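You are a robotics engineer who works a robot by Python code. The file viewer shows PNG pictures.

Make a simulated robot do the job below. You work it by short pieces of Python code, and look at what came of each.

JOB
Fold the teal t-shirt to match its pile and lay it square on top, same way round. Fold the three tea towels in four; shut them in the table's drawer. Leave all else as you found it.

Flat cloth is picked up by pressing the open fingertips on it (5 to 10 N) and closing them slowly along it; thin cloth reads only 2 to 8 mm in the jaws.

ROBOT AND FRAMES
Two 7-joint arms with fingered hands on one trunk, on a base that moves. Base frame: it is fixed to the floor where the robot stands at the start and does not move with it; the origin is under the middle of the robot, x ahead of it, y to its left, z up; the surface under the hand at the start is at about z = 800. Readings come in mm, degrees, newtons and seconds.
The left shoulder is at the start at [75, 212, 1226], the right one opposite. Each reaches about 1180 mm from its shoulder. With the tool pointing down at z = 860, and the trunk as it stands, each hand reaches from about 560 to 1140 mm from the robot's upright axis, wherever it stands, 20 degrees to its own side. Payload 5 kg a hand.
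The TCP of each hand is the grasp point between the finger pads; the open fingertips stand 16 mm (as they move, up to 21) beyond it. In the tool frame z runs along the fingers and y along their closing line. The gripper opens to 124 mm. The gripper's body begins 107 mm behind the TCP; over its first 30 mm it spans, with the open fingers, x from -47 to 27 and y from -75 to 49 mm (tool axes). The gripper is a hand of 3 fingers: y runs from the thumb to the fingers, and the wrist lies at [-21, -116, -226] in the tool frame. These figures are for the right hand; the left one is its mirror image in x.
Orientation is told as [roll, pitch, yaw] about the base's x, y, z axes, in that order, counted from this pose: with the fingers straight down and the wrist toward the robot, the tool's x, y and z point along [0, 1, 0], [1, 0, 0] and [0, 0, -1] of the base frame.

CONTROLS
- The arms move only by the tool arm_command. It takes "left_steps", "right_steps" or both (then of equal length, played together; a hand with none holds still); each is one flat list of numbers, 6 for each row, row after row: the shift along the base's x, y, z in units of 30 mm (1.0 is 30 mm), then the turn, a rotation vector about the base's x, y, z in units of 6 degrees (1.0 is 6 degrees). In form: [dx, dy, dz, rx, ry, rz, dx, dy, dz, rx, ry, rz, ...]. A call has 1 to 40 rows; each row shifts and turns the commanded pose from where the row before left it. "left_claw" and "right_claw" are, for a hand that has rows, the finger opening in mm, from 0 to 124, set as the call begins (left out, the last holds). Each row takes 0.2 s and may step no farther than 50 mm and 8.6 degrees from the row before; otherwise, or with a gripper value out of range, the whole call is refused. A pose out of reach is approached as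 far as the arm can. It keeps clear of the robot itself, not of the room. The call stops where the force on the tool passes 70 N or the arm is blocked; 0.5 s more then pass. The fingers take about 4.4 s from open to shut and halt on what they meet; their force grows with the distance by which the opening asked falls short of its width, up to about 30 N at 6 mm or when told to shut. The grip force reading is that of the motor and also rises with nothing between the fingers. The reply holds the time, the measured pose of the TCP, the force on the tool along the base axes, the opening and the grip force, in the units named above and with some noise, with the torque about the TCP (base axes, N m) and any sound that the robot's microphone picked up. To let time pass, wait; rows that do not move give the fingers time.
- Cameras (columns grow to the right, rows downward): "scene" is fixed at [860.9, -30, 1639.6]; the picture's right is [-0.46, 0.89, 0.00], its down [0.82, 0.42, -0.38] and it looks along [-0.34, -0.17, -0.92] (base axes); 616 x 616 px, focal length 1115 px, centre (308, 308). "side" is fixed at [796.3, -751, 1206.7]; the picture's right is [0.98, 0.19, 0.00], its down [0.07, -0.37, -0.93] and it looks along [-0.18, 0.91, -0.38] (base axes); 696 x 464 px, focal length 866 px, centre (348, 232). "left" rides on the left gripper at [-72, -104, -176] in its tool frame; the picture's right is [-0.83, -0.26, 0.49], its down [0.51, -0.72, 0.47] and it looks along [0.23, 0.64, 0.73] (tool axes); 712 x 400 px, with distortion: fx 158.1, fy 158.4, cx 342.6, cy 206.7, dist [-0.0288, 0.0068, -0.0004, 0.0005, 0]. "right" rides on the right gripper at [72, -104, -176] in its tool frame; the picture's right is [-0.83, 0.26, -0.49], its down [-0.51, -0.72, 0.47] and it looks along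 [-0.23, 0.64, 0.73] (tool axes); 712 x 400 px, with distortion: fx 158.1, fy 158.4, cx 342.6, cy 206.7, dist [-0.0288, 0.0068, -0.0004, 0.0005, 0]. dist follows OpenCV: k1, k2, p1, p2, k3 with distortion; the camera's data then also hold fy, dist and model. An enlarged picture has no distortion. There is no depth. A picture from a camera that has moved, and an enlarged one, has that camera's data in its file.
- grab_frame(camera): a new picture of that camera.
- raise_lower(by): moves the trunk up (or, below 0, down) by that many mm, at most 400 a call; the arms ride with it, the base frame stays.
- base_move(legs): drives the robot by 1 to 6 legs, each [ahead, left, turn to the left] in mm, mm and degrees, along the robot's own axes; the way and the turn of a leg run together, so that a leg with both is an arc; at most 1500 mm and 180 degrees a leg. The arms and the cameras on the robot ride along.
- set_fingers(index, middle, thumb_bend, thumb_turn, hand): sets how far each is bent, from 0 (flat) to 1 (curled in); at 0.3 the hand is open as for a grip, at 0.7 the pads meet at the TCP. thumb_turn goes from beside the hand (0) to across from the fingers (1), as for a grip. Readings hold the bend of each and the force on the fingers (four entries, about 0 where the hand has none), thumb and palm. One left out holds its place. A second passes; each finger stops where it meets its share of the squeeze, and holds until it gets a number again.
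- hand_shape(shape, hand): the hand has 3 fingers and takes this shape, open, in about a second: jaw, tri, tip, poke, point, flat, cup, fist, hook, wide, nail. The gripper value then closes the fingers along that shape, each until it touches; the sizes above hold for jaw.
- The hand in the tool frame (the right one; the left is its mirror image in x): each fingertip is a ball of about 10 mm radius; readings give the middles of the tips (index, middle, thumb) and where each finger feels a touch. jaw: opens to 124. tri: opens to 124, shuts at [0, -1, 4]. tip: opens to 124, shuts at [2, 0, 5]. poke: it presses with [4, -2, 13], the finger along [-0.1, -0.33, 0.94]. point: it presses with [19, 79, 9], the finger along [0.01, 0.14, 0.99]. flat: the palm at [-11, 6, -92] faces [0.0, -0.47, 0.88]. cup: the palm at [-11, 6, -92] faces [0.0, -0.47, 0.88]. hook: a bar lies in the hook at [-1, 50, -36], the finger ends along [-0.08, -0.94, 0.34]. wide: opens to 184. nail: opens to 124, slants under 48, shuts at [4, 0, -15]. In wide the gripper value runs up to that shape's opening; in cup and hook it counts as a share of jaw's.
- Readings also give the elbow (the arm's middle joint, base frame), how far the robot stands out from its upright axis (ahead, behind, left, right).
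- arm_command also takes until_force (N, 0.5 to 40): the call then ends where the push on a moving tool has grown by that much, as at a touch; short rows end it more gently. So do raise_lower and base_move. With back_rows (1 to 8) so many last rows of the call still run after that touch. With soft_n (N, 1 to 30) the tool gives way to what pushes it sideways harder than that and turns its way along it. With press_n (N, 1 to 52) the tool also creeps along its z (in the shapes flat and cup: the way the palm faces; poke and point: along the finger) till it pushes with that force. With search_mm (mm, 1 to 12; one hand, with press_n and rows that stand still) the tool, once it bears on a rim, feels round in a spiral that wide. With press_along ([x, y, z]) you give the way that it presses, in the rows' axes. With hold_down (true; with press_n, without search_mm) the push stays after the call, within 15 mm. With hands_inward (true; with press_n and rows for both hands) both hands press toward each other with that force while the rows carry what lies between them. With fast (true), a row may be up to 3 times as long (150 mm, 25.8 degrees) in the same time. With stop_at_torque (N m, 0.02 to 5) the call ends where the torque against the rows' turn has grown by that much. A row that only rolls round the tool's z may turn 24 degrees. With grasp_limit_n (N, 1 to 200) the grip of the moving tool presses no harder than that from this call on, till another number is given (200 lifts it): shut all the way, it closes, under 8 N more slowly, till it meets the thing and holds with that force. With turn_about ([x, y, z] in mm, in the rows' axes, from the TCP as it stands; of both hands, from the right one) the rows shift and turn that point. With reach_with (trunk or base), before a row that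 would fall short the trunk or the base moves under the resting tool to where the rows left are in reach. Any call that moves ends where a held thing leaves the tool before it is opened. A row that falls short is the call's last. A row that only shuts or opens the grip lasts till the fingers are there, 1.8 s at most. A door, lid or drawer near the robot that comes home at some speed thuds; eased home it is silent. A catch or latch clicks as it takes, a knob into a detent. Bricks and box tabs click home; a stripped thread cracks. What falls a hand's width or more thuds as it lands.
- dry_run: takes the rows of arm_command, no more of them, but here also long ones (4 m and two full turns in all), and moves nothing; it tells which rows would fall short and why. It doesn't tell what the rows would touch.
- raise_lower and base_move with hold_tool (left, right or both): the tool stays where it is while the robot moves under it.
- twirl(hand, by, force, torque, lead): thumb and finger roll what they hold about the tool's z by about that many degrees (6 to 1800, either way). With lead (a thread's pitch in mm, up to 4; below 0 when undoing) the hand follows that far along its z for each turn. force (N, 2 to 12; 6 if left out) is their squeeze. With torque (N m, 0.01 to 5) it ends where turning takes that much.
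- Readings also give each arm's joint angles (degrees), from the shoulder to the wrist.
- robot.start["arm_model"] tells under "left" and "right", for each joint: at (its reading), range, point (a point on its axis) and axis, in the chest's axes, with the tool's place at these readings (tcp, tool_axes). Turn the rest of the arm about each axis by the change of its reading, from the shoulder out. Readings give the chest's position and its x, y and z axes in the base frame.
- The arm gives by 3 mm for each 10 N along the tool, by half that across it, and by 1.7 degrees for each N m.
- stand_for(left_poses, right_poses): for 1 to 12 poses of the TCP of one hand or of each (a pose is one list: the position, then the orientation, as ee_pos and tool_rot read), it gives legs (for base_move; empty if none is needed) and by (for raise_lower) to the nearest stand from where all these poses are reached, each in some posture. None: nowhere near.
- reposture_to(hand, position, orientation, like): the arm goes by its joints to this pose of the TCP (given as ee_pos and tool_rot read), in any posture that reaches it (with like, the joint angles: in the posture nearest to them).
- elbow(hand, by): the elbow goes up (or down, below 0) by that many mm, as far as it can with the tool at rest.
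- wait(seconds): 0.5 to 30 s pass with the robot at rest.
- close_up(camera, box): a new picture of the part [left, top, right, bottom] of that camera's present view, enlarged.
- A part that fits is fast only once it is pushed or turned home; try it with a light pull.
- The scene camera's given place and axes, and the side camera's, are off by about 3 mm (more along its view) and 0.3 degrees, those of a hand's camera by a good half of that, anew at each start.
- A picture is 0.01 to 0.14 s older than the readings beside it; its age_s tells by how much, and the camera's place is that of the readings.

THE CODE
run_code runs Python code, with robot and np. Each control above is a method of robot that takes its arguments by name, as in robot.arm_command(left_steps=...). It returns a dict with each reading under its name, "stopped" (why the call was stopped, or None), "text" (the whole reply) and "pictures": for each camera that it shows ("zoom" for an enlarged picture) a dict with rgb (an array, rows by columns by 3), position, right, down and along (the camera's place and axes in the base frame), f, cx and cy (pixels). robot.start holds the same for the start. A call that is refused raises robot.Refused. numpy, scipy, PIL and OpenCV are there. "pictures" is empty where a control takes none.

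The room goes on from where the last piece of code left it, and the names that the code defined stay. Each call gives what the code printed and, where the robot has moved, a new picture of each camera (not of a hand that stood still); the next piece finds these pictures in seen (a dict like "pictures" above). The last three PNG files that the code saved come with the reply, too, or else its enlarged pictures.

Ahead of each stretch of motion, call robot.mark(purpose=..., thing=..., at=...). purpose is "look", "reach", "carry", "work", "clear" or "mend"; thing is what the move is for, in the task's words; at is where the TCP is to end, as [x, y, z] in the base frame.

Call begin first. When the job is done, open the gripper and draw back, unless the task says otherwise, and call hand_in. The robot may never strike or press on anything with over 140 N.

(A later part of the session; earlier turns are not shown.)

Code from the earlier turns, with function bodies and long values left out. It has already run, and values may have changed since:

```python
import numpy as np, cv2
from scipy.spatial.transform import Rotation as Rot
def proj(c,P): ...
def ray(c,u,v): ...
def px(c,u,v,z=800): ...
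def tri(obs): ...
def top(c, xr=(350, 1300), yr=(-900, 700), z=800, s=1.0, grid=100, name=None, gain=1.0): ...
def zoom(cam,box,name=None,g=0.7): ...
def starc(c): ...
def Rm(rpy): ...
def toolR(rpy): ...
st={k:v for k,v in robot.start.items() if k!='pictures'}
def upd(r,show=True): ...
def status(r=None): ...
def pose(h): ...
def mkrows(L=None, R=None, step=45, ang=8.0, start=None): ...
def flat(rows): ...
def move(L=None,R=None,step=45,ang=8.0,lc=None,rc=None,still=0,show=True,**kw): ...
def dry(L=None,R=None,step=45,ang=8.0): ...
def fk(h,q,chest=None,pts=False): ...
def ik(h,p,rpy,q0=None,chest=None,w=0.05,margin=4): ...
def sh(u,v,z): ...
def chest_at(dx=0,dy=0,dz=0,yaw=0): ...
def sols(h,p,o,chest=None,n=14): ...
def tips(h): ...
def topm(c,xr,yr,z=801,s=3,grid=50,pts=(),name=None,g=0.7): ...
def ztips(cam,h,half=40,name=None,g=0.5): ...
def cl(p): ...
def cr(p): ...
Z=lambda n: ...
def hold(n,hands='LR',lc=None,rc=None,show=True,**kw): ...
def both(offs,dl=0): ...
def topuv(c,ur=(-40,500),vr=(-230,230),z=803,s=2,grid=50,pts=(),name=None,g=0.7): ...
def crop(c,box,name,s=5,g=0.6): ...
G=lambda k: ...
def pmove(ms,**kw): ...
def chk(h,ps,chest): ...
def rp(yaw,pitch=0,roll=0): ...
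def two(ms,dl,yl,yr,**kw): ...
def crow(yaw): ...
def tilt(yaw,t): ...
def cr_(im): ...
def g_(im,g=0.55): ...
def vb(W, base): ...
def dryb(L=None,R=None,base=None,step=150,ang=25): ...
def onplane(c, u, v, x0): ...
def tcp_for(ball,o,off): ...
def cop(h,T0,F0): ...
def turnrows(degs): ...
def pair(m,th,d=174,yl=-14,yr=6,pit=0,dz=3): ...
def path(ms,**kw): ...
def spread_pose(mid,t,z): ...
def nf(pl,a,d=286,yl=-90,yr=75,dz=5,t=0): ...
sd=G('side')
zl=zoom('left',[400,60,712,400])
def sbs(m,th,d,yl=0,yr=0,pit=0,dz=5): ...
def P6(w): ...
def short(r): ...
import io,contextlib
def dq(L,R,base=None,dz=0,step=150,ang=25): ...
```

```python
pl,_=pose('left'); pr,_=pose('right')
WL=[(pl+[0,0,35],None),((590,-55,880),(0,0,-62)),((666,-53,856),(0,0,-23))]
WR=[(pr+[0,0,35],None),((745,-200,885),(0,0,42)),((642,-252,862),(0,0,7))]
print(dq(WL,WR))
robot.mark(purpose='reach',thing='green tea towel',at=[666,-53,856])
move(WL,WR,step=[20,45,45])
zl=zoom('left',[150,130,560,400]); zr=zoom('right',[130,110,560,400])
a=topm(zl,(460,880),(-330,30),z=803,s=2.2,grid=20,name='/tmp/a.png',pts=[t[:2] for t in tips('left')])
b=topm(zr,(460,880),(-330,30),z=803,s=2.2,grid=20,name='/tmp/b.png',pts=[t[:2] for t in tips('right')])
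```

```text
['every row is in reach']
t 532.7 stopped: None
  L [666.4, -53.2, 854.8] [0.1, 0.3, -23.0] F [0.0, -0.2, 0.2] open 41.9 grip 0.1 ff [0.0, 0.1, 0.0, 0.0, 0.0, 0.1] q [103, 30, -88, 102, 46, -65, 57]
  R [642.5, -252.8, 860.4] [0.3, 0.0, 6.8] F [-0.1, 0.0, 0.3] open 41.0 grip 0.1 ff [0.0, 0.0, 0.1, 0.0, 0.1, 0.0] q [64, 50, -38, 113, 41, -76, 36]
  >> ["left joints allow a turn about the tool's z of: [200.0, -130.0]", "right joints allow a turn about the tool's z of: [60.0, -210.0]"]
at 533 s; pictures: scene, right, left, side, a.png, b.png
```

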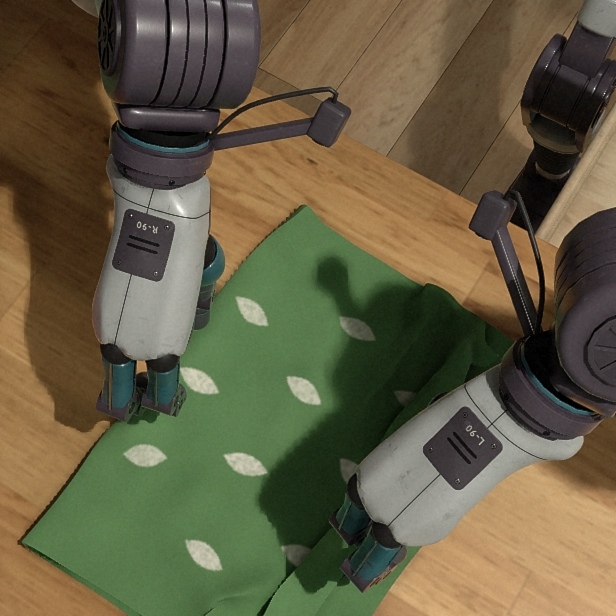

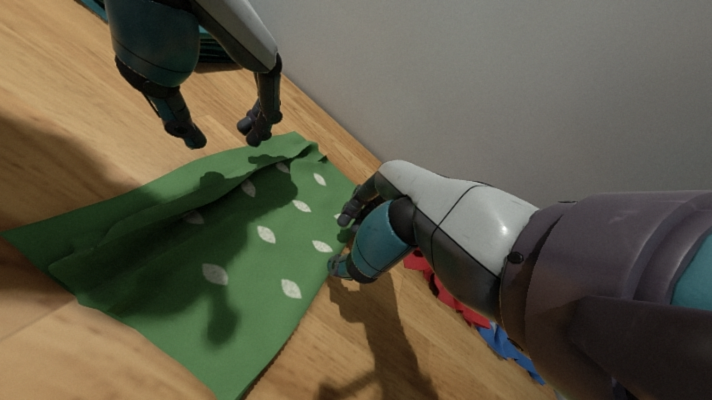

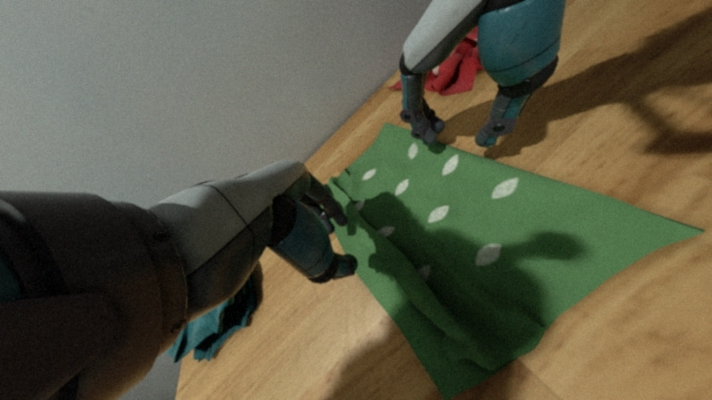

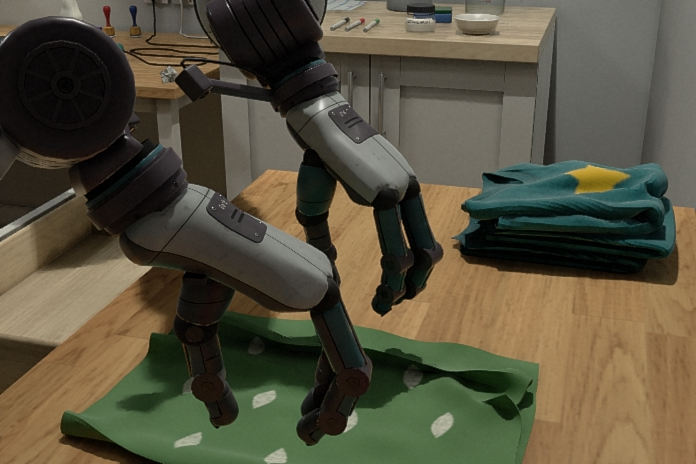

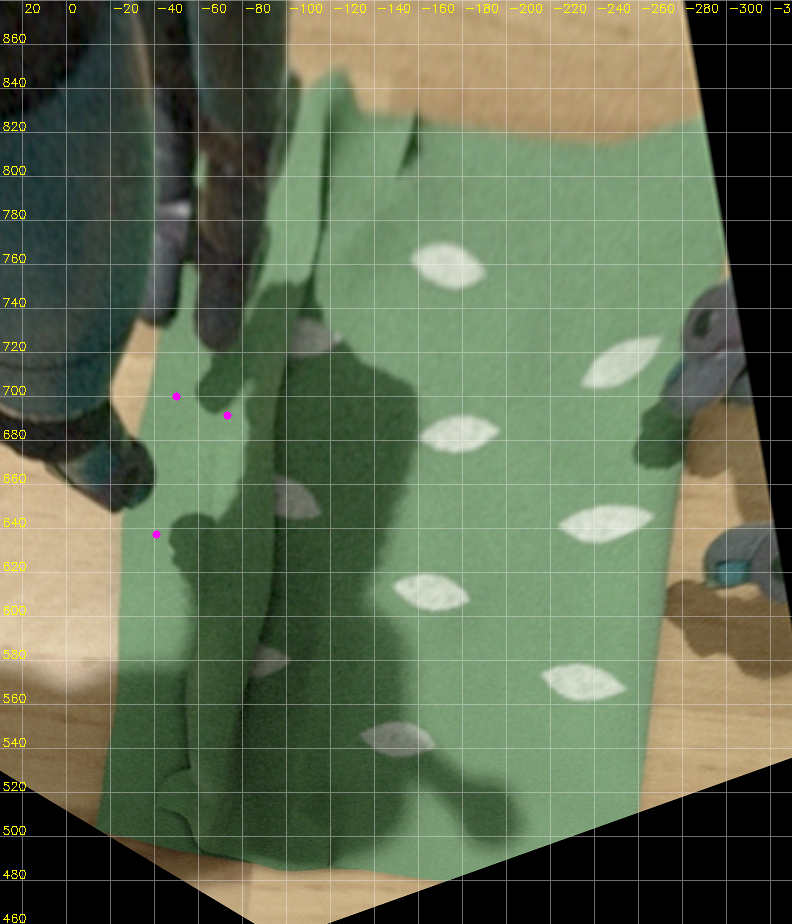

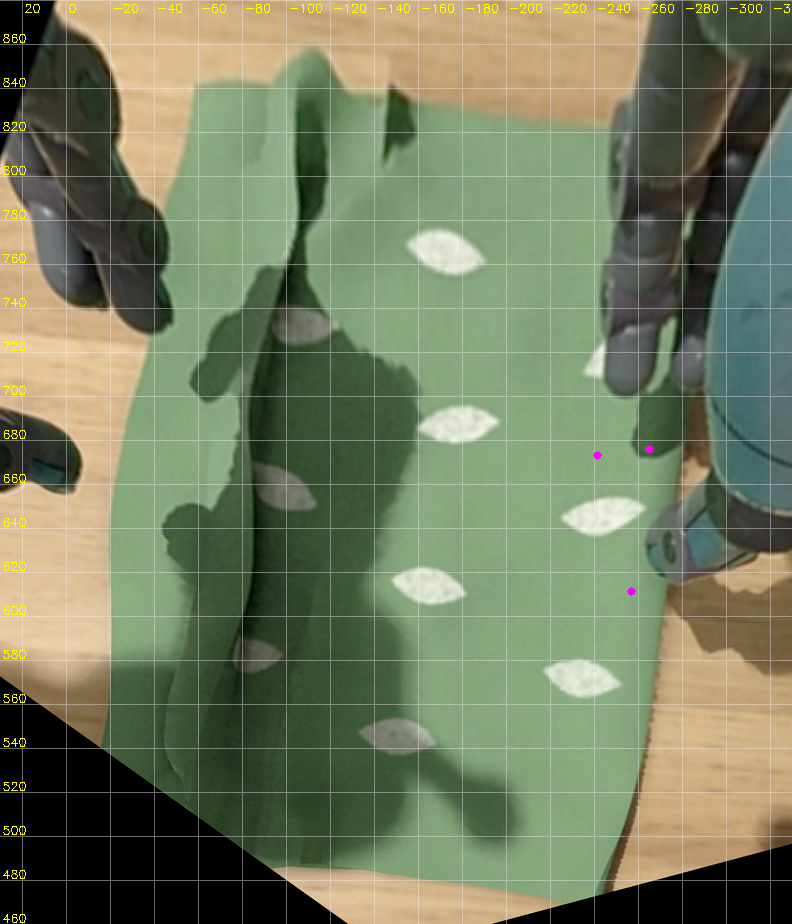

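```python
robot.mark(purpose='reach',thing='green tea towel',at=[666,-47,815])
move([((666,-46,820),(0,0,-11))],[((642,-254,827),(0,0,7))],show=False)
r=hold(6,press_n=7)
zoom('left',[300,180,420,300],'/tmp/a.png'); zoom('right',[280,180,400,300],'/tmp/b.png')
```

```text
>> ["left joints allow a turn about the tool's z of: [210.0, -120.0]", "right joints allow a turn about the tool's z of: [60.0, -210.0]"]
t 535.3 stopped: None
  L [666.3, -47.0, 814.1] [-0.1, -0.4, -11.0] F [-0.4, -0.2, 7.2] open 42.4 grip 0.1 ff [0.0, 0.1, 0.0, 0.1, 2.3, 0.1] q [100, 28, -89, 102, 37, -70, 70]
  R [641.8, -254.8, 820.1] [-0.2, -0.4, 6.8] F [1.0, -0.9, 6.7] open 43.2 grip 0.1 ff [0.0, 0.0, 0.0, 0.1, 0.1, 0.1] q [61, 49, -39, 112, 37, -72, 36]
at 535 s; pictures: scene, right, left, side, a.png, b.png
```

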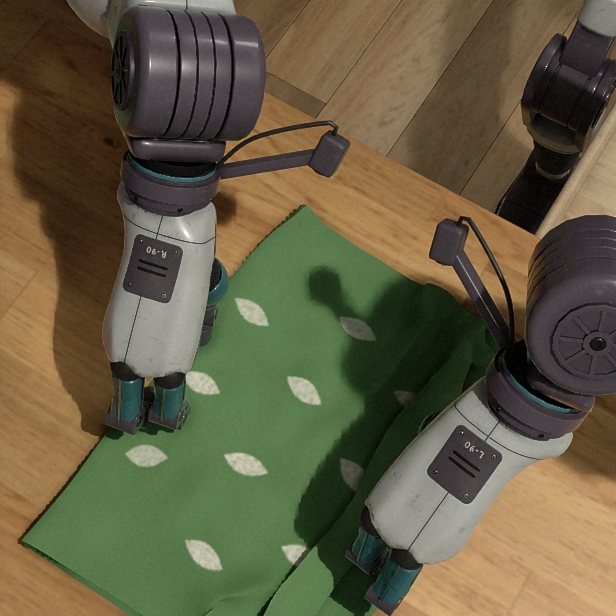

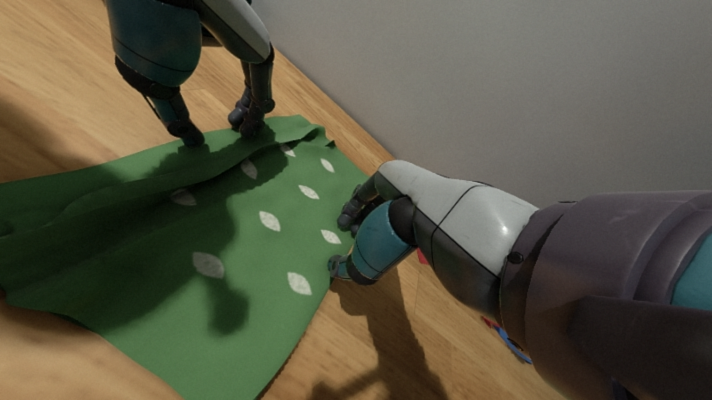

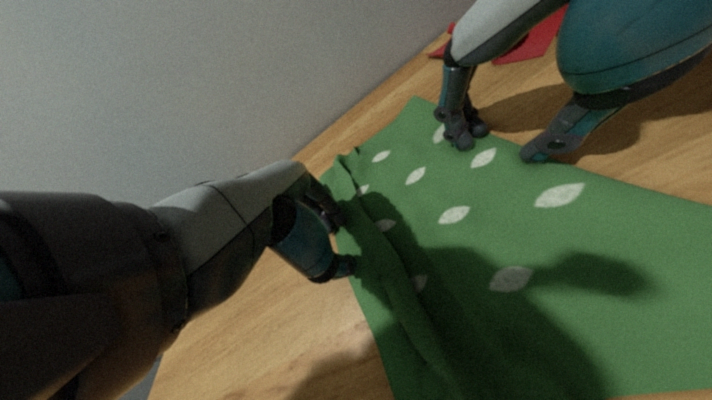

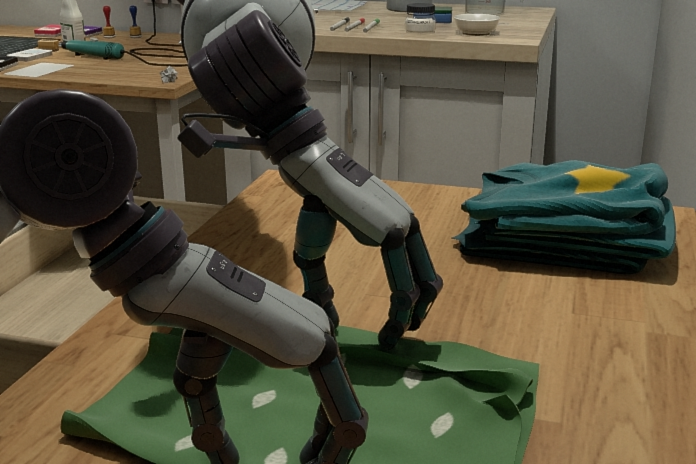

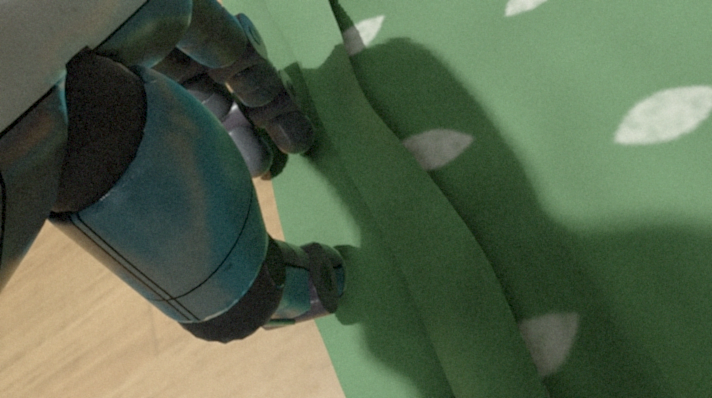

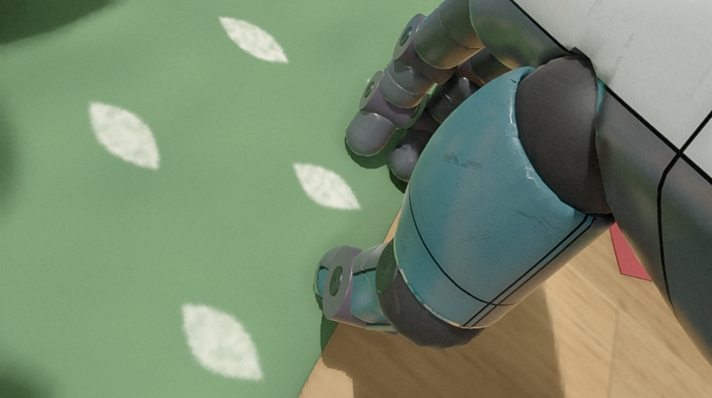

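```python
robot.mark(purpose='work',thing='green tea towel',at=[667,-44,880])
r=hold(9,lc=0,rc=0,press_n=7)
zoom('left',[300,150,450,300],'/tmp/a.png')
pl,_=pose('left'); pr,_=pose('right')
move([(pl+[0,3,65],None)],[(pr+[0,-4,65],None)],step=18)
zoom('left',[280,60,600,380],'/tmp/b.png'); zoom('right',[60,60,400,380],'/tmp/c.png')
```

```text
t 539.4 stopped: None
  L [666.2, -47.2, 813.8] [-0.2, -0.7, -10.9] F [1.2, -1.8, 6.3] open 0.0 grip 29.8 ff [0.0, 0.0, 0.1, 0.0, 0.1, 0.0] q [99, 29, -89, 102, 37, -70, 70]
  R [641.9, -253.6, 819.7] [-0.3, -0.4, 6.9] F [0.1, 1.5, 7.6] open 3.5 grip 29.6 ff [0.0, 0.1, 0.0, 0.0, 0.1, 0.0] q [61, 49, -39, 112, 37, -73, 36]
t 540.8 stopped: None
  L [666.8, -43.7, 874.4] [0.0, -0.4, -10.9] F [-0.2, -0.2, 0.6] open 0.0 grip 3.7 ff [0.0, 0.0, 0.1, 0.0, 0.0, 0.0] q [103, 30, -86, 104, 42, -74, 69]
  R [642.2, -258.9, 880.5] [-0.2, -0.1, 6.9] F [-0.3, 0.1, 0.1] open 0.0 grip 29.7 ff [0.1, 0.0, 0.1, 0.0, 0.0, 0.0] q [65, 50, -37, 114, 42, -78, 36]
  >> ["left joints allow a turn about the tool's z of: [220.0, -110.0]", "right joints allow a turn about the tool's z of: [120.0, -210.0]"]
at 541 s; pictures: scene, right, left, side, a.png, b.png, c.png
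```

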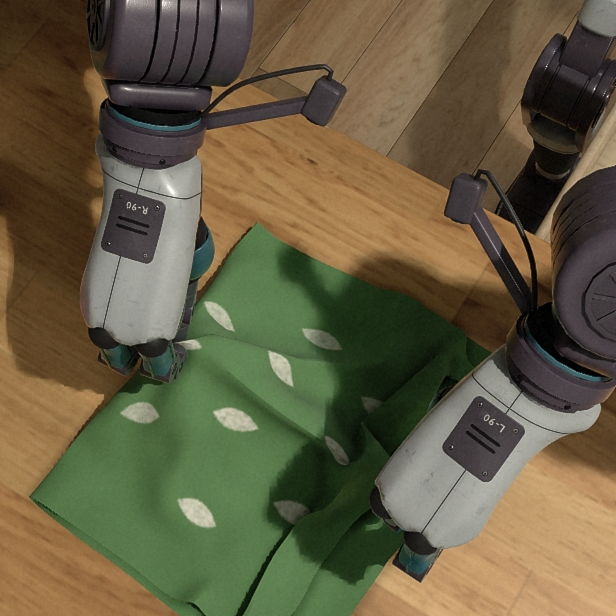

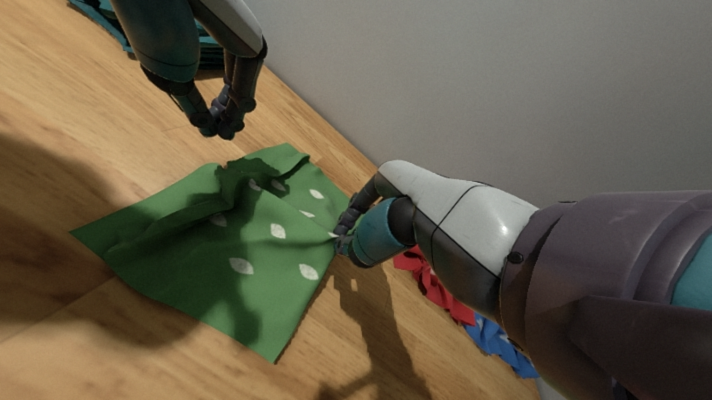

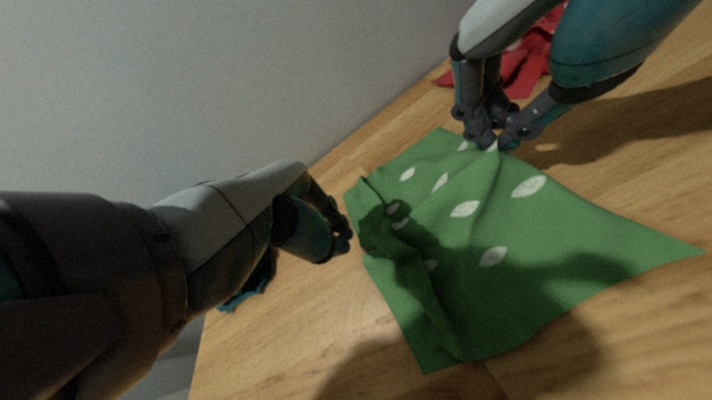

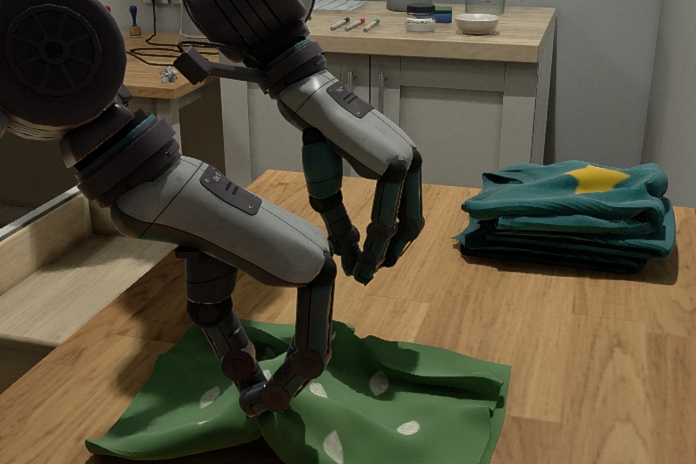

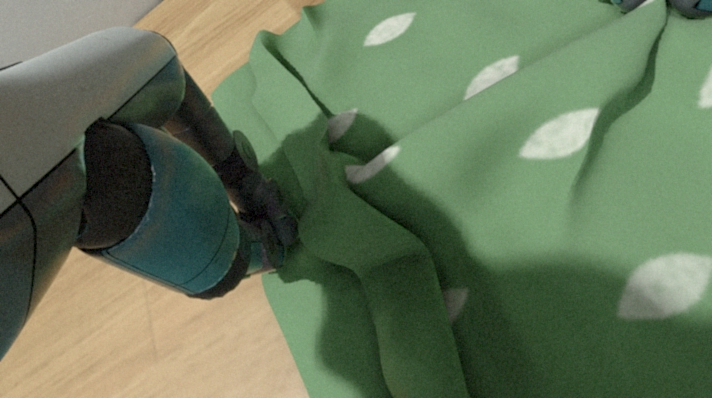

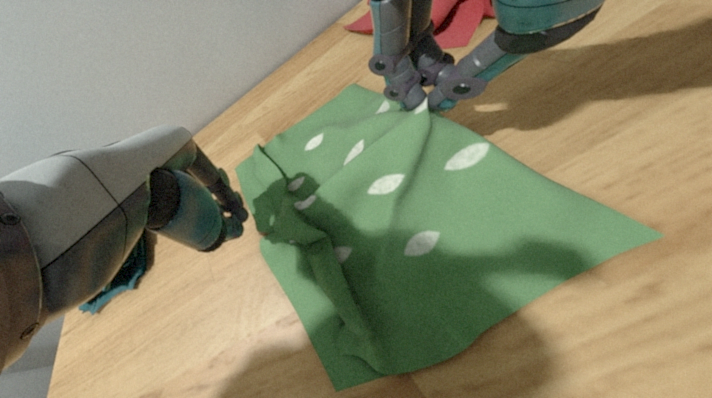

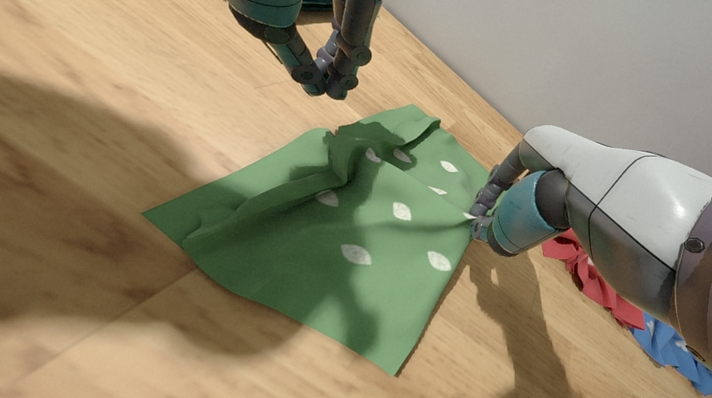

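```python
zr=zoom('right',[150,120,290,240],'/tmp/a.png',g=0.5); zl=zoom('left',[330,190,450,320],'/tmp/b.png',g=0.5); zs=zoom('side',[250,290,450,420],'/tmp/c.png',g=0.5)
```

```text
at 542 s; pictures: a.png, b.png, c.png
```

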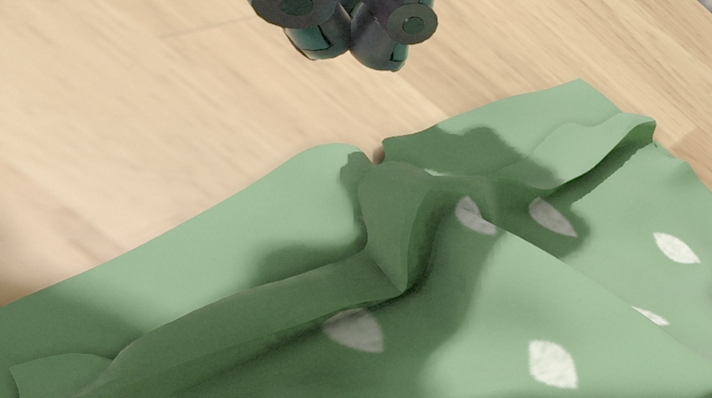

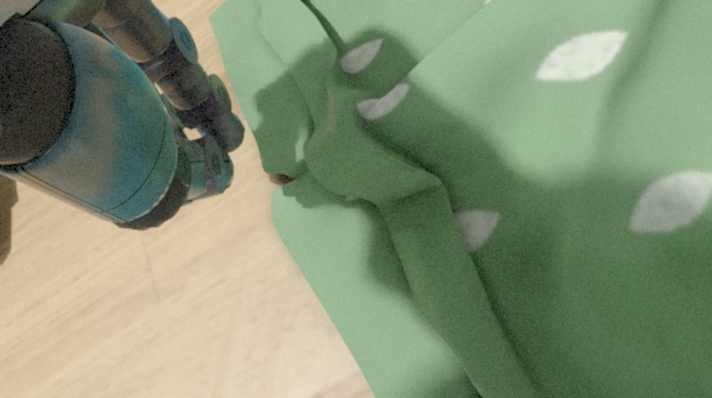

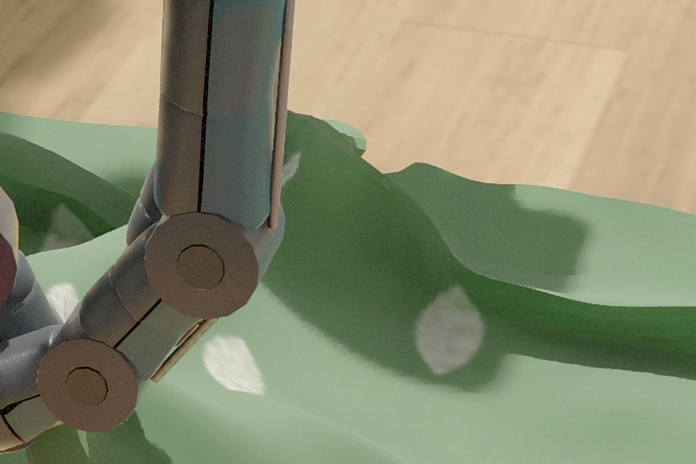

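```python
print('notch',tri([(zr,378,160),(zl,283,182)]),px(zl,283,182,803),px(zr,378,160,803))
print('leaf on arch',tri([(zr,475,215),(zl,385,102)]))
print('band kink',tri([(zr,405,291),(zl,438,180)]))
print('tab base near',tri([(zr,367,248),(zl,378,205)]))
zl2=zoom('left',[280,120,600,400]); zr2=zoom('right',[60,100,400,400])
topm(zl2,(480,860),(-300,20),z=804,s=2.4,grid=20,name='/tmp/a.png'); topm(zr2,(480,860),(-300,20),z=804,s=2.4,grid=20,name='/tmp/b.png')
```

```text
notch (array([668. , -51.3, 807.7]), [2.2, 2.2]) [667.9 -50.2 803. ] [673.1 -48.4 803. ]
leaf on arch (array([ 649.6, -116.7,  847.9]), [2.5, 2.5])
band kink (array([ 618. , -112.6,  818.7]), [1.5, 1.5])
tab base near (array([627.7, -84.5, 810.2]), [1.7, 1.7])
at 542 s; pictures: a.png, b.png
```

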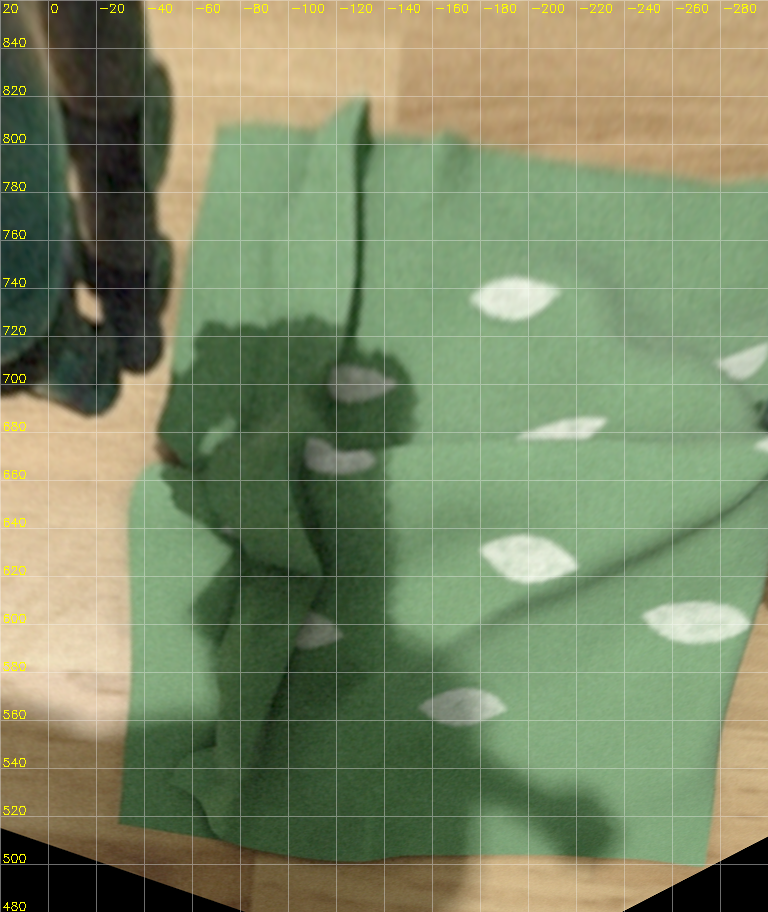

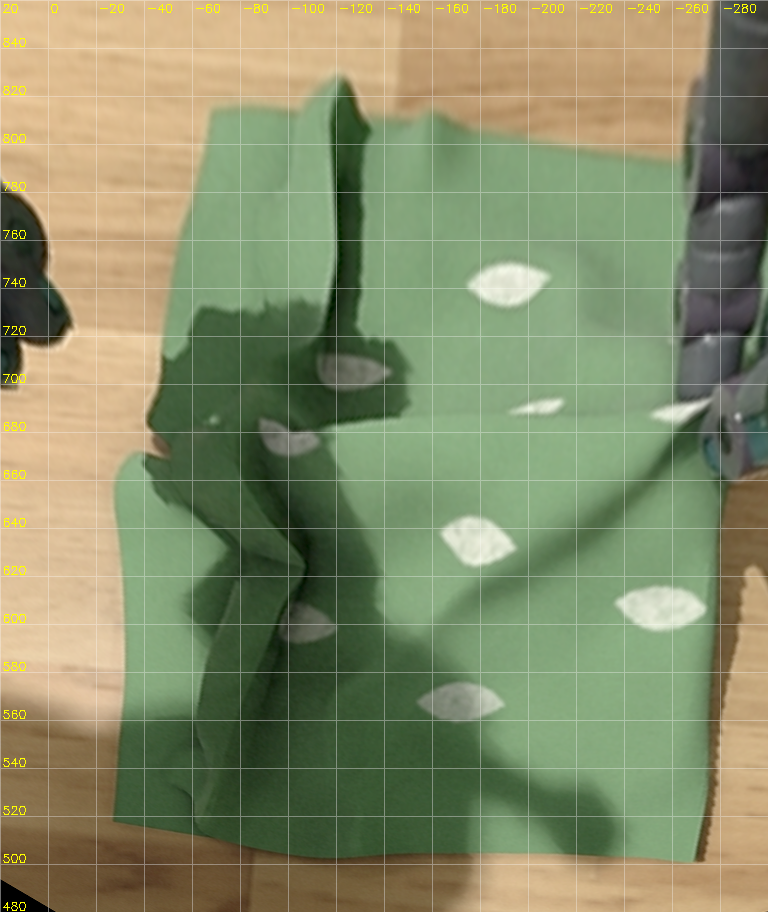

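```python
robot.mark(purpose='mend',thing='green tea towel',at=[657,-84,815])
move([((657,-84,872),(0,0,-22)),((657,-84,821),None)],None,step=[6,16],lc=58,show=False)
r=hold(5,'L',press_n=7)
zoom('left',[300,170,430,310],'/tmp/a.png',g=0.5); zoom('right',[130,100,300,240],'/tmp/b.png',g=0.5)
```

```text
>> ["left joints allow a turn about the tool's z of: [200.0, -130.0]"]
t 546.0 stopped: None
  L [656.9, -83.8, 814.6] [0.0, -0.3, -22.0] F [-0.6, 0.8, 3.6] open 58.3 grip 0.0 ff [0.1, 0.0, 0.1, 0.0, 0.0, 0.0] q [100, 27, -89, 100, 40, -65, 61]
  R [641.8, -258.6, 880.5] [-0.2, -0.1, 6.8] F [-0.2, -0.2, 0.2] open 0.0 grip 30.2 ff [0.0, 0.0, 0.0, 0.0, 0.1, 0.0] q [65, 50, -37, 114, 42, -78, 36]
at 546 s; pictures: scene, left, side, a.png, b.png
```

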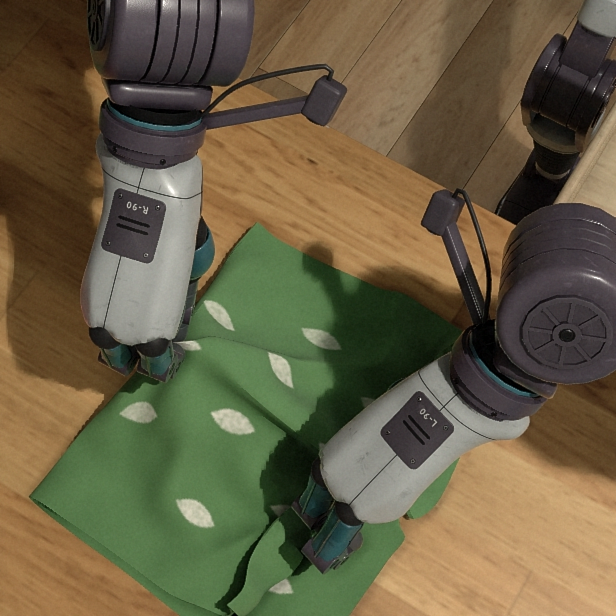

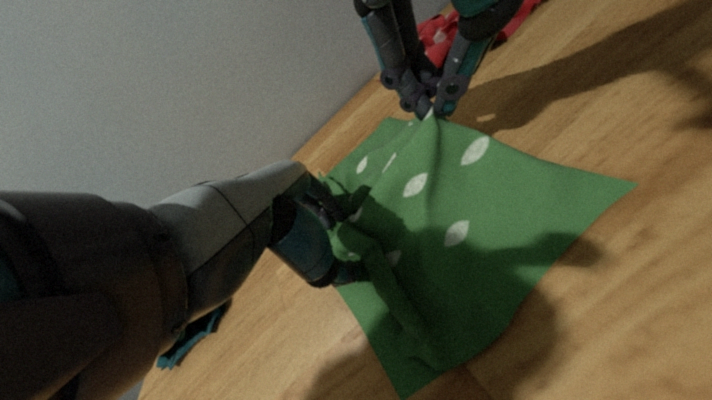

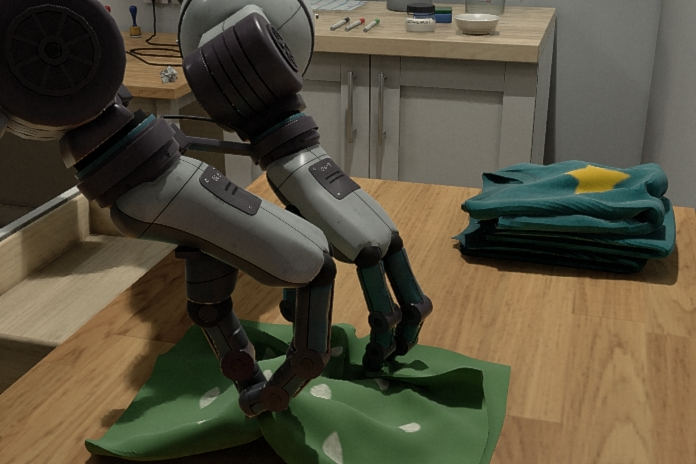

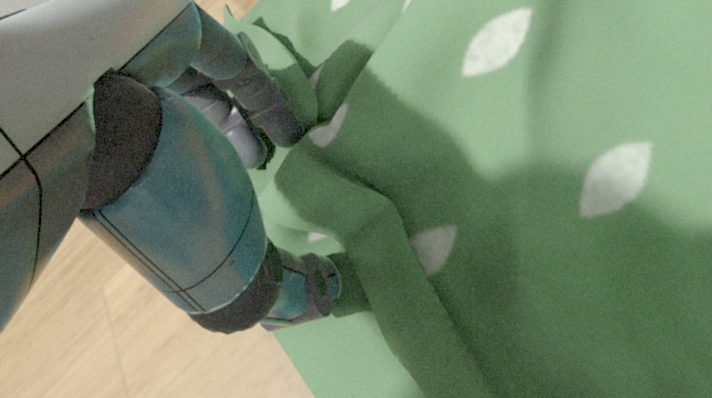

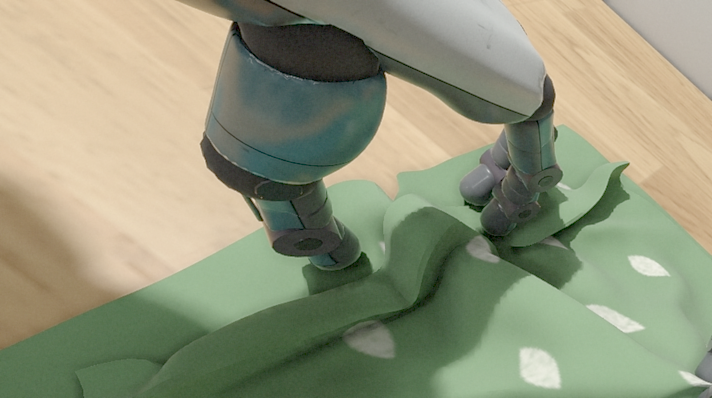

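```python
rv=np.degrees((tilt(-22,-3)*Rm([0,0,-22]).inv()).as_rotvec())
rows=[list(np.r_[0,0,0,rv/6])]+[[0]*6]*3
r=upd(robot.arm_command(left_steps=flat(rows),press_n=8)); print(st['left_torque'],tips('left').round(1))
robot.mark(purpose='work',thing='green tea towel',at=[657,-84,815])
r=hold(11,'L',lc=0,press_n=8)
zoom('left',[300,170,430,310],'/tmp/a.png',g=0.5); zoom('right',[130,100,300,240],'/tmp/b.png',g=0.5)
```

```text
t 547.1 stopped: None
  L [656.7, -84.3, 816.2] [0.1, -2.4, -22.0] F [-1.0, 0.2, 9.2] open 58.6 grip 0.0 ff [0.0, 0.0, 0.0, 0.0, 0.0, 0.0] q [99, 27, -89, 102, 37, -64, 62]
  R [641.5, -258.7, 880.5] [-0.2, -0.1, 6.8] F [-0.1, -0.1, 0.0] open 0.0 grip 30.3 ff [0.1, 0.0, 0.1, 0.0, 0.1, 0.1] q [65, 50, -37, 114, 42, -78, 36]
[0.22, 0.38, 0.01] [[ 689.6 -106.5  812.9]
 [ 698.3  -83.8  812.8]
 [ 619.7  -67.6  810.7]]
t 552.0 stopped: None
  L [656.0, -85.3, 815.3] [0.0, -2.9, -22.1] F [-1.0, -0.9, 9.2] open 0.0 grip 29.6 ff [0.0, 0.1, 0.1, 0.0, 4.3, 0.0] q [99, 27, -89, 102, 37, -64, 62]
  R [641.5, -258.6, 880.8] [-0.2, -0.1, 6.8] F [-0.3, -0.1, -0.1] open 0.0 grip 29.6 ff [0.0, 0.1, 0.0, 0.1, 0.1, 0.0] q [65, 50, -37, 114, 42, -78, 36]
at 552 s; pictures: scene, left, side, a.png, b.png
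```

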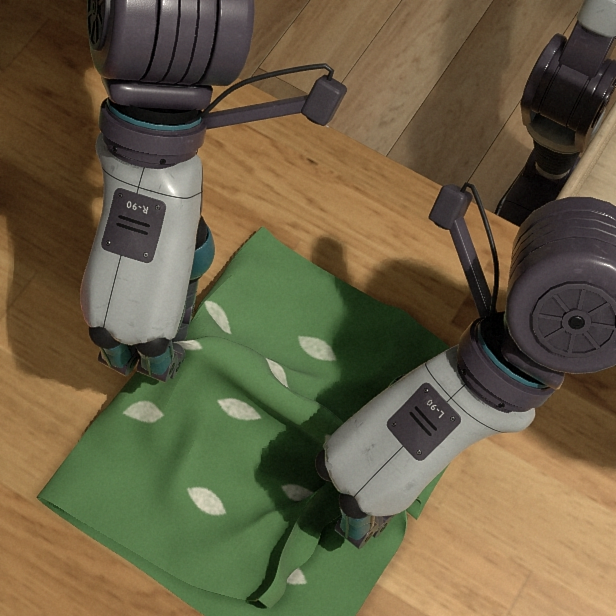

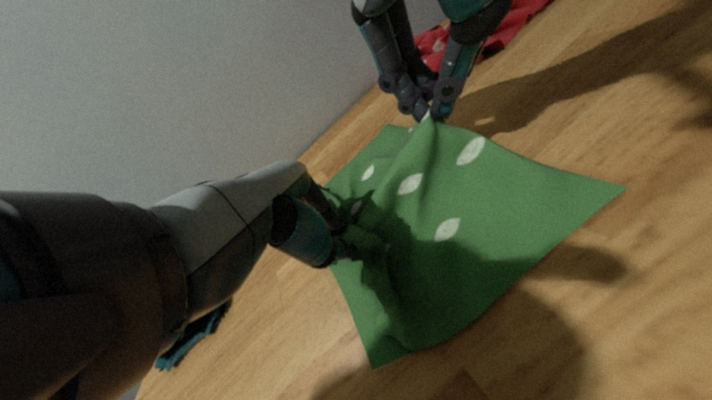

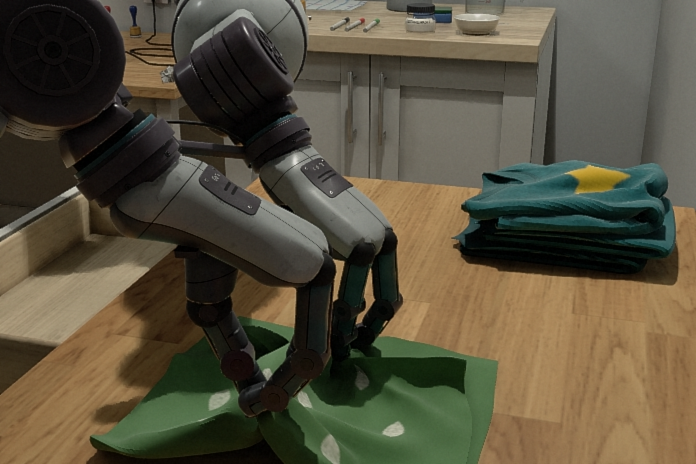

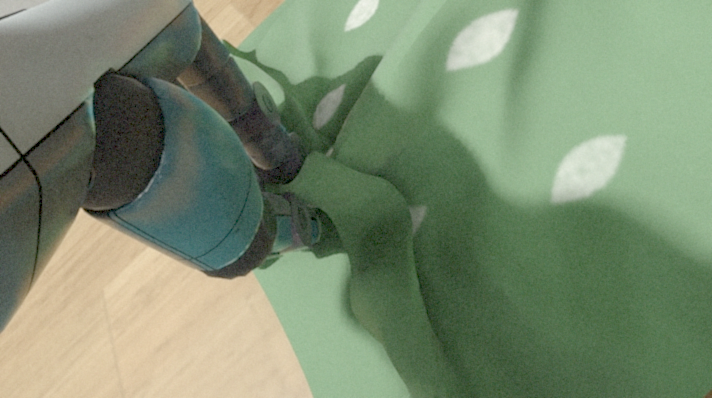

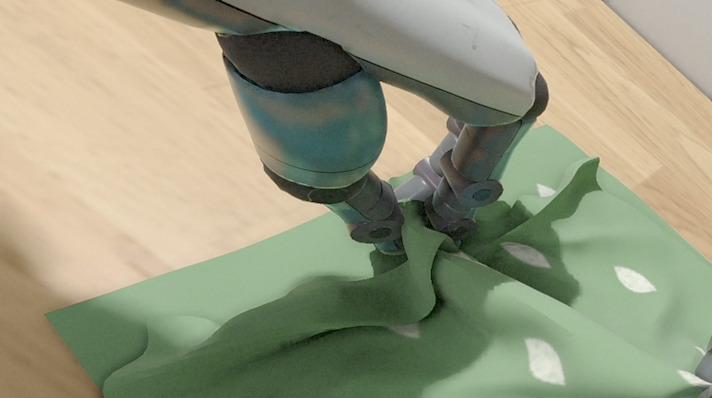

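```python
move([((659,-82,880),(0,0,-22))],None,step=16)
zoom('right',[60,40,400,380],'/tmp/b.png',g=0.5)
```

```text
t 553.5 stopped: None
  L [659.7, -80.2, 875.5] [0.1, 0.0, -22.1] F [-0.1, -0.3, 0.0] open 0.0 grip 29.7 ff [0.0, 0.0, 0.0, 0.1, 0.1, 0.0] q [104, 27, -86, 103, 45, -68, 59]
  R [642.0, -258.8, 880.4] [-0.2, -0.1, 6.8] F [-0.4, -0.2, 0.1] open 0.0 grip 30.0 ff [0.0, 0.0, 0.0, 0.1, 0.0, 0.0] q [65, 50, -37, 114, 42, -78, 36]
  >> ["left joints allow a turn about the tool's z of: [210.0, -120.0]"]
at 554 s; pictures: scene, left, side, b.png
```

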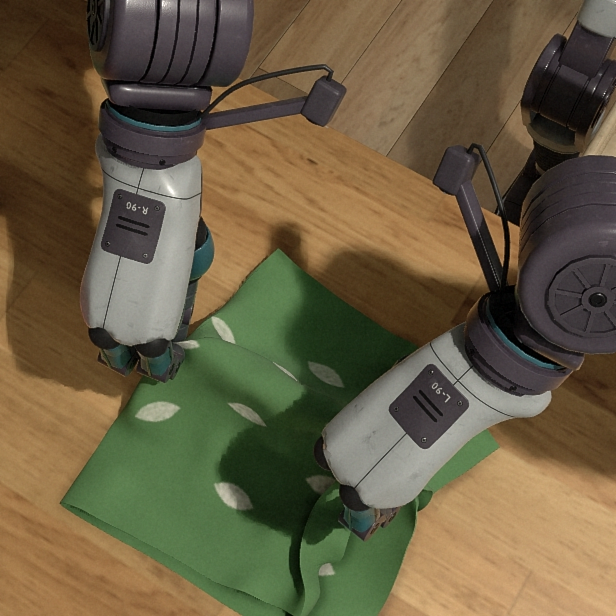

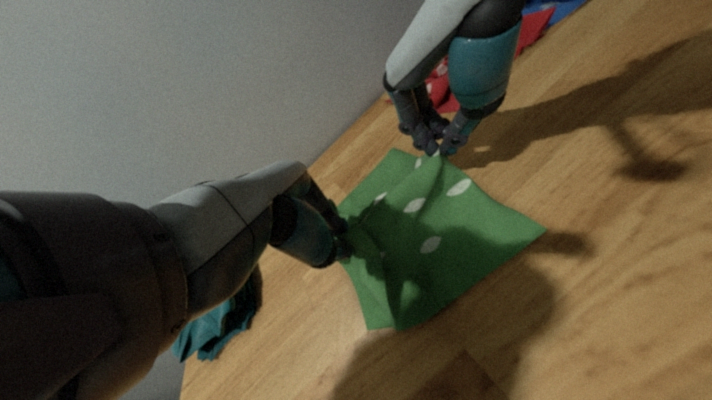

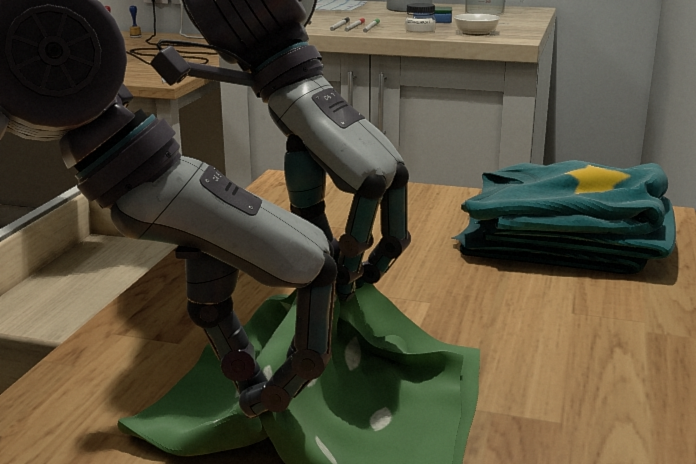

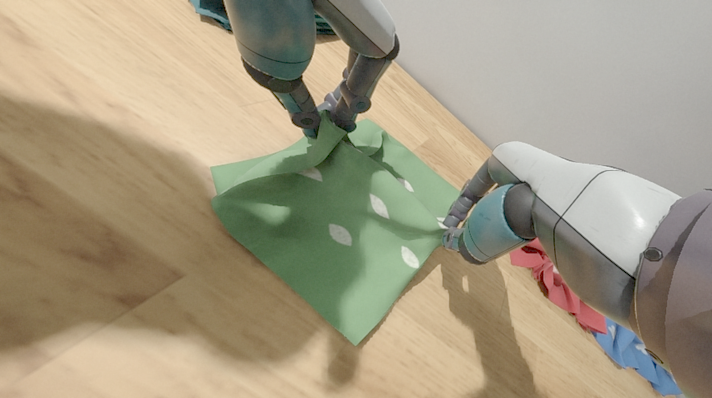

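```python
robot.mark(purpose='work',thing='green tea towel',at=[660,-80,1015])
r=upd(robot.raise_lower(by=140)); print({k:st[k] for k in st if 'trunk' in k or 'chest' in k})
zoom('right',[60,40,400,380],'/tmp/a.png',g=0.5); zoom('left',[280,60,600,380],'/tmp/b.png',g=0.5); zoom('side',[100,50,550,400],'/tmp/c.png',g=0.5)
```

```text
t 555.8 stopped: None
  L [660.6, -81.1, 1012.4] [0.2, 0.0, -22.0] F [0.4, 0.1, 0.8] open 0.0 grip 30.1 ff [0.0, 0.0, 0.0, 0.1, 0.0, 0.0] q [65, 19, -61, 91, 36, -76, 37]
  R [642.9, -258.6, 1017.4] [0.0, 0.1, 6.9] F [-0.3, -0.2, 0.8] open 0.0 grip 29.8 ff [0.1, 0.1, 0.1, 0.0, 0.0, 0.1] q [46, 41, -32, 103, 38, -79, 27]
{'trunk travel left (down, up)': [-559.0, 5.0], 'chest position': [-100.7, -0.4, 1377.5], 'chest axes': [[0.99, 0.0, -0.141], [0.0, 1.0, 0.0002], [0.141, -0.0002, 0.99]]}
at 557 s; pictures: scene, right, left, side, a.png, b.png, c.png
```

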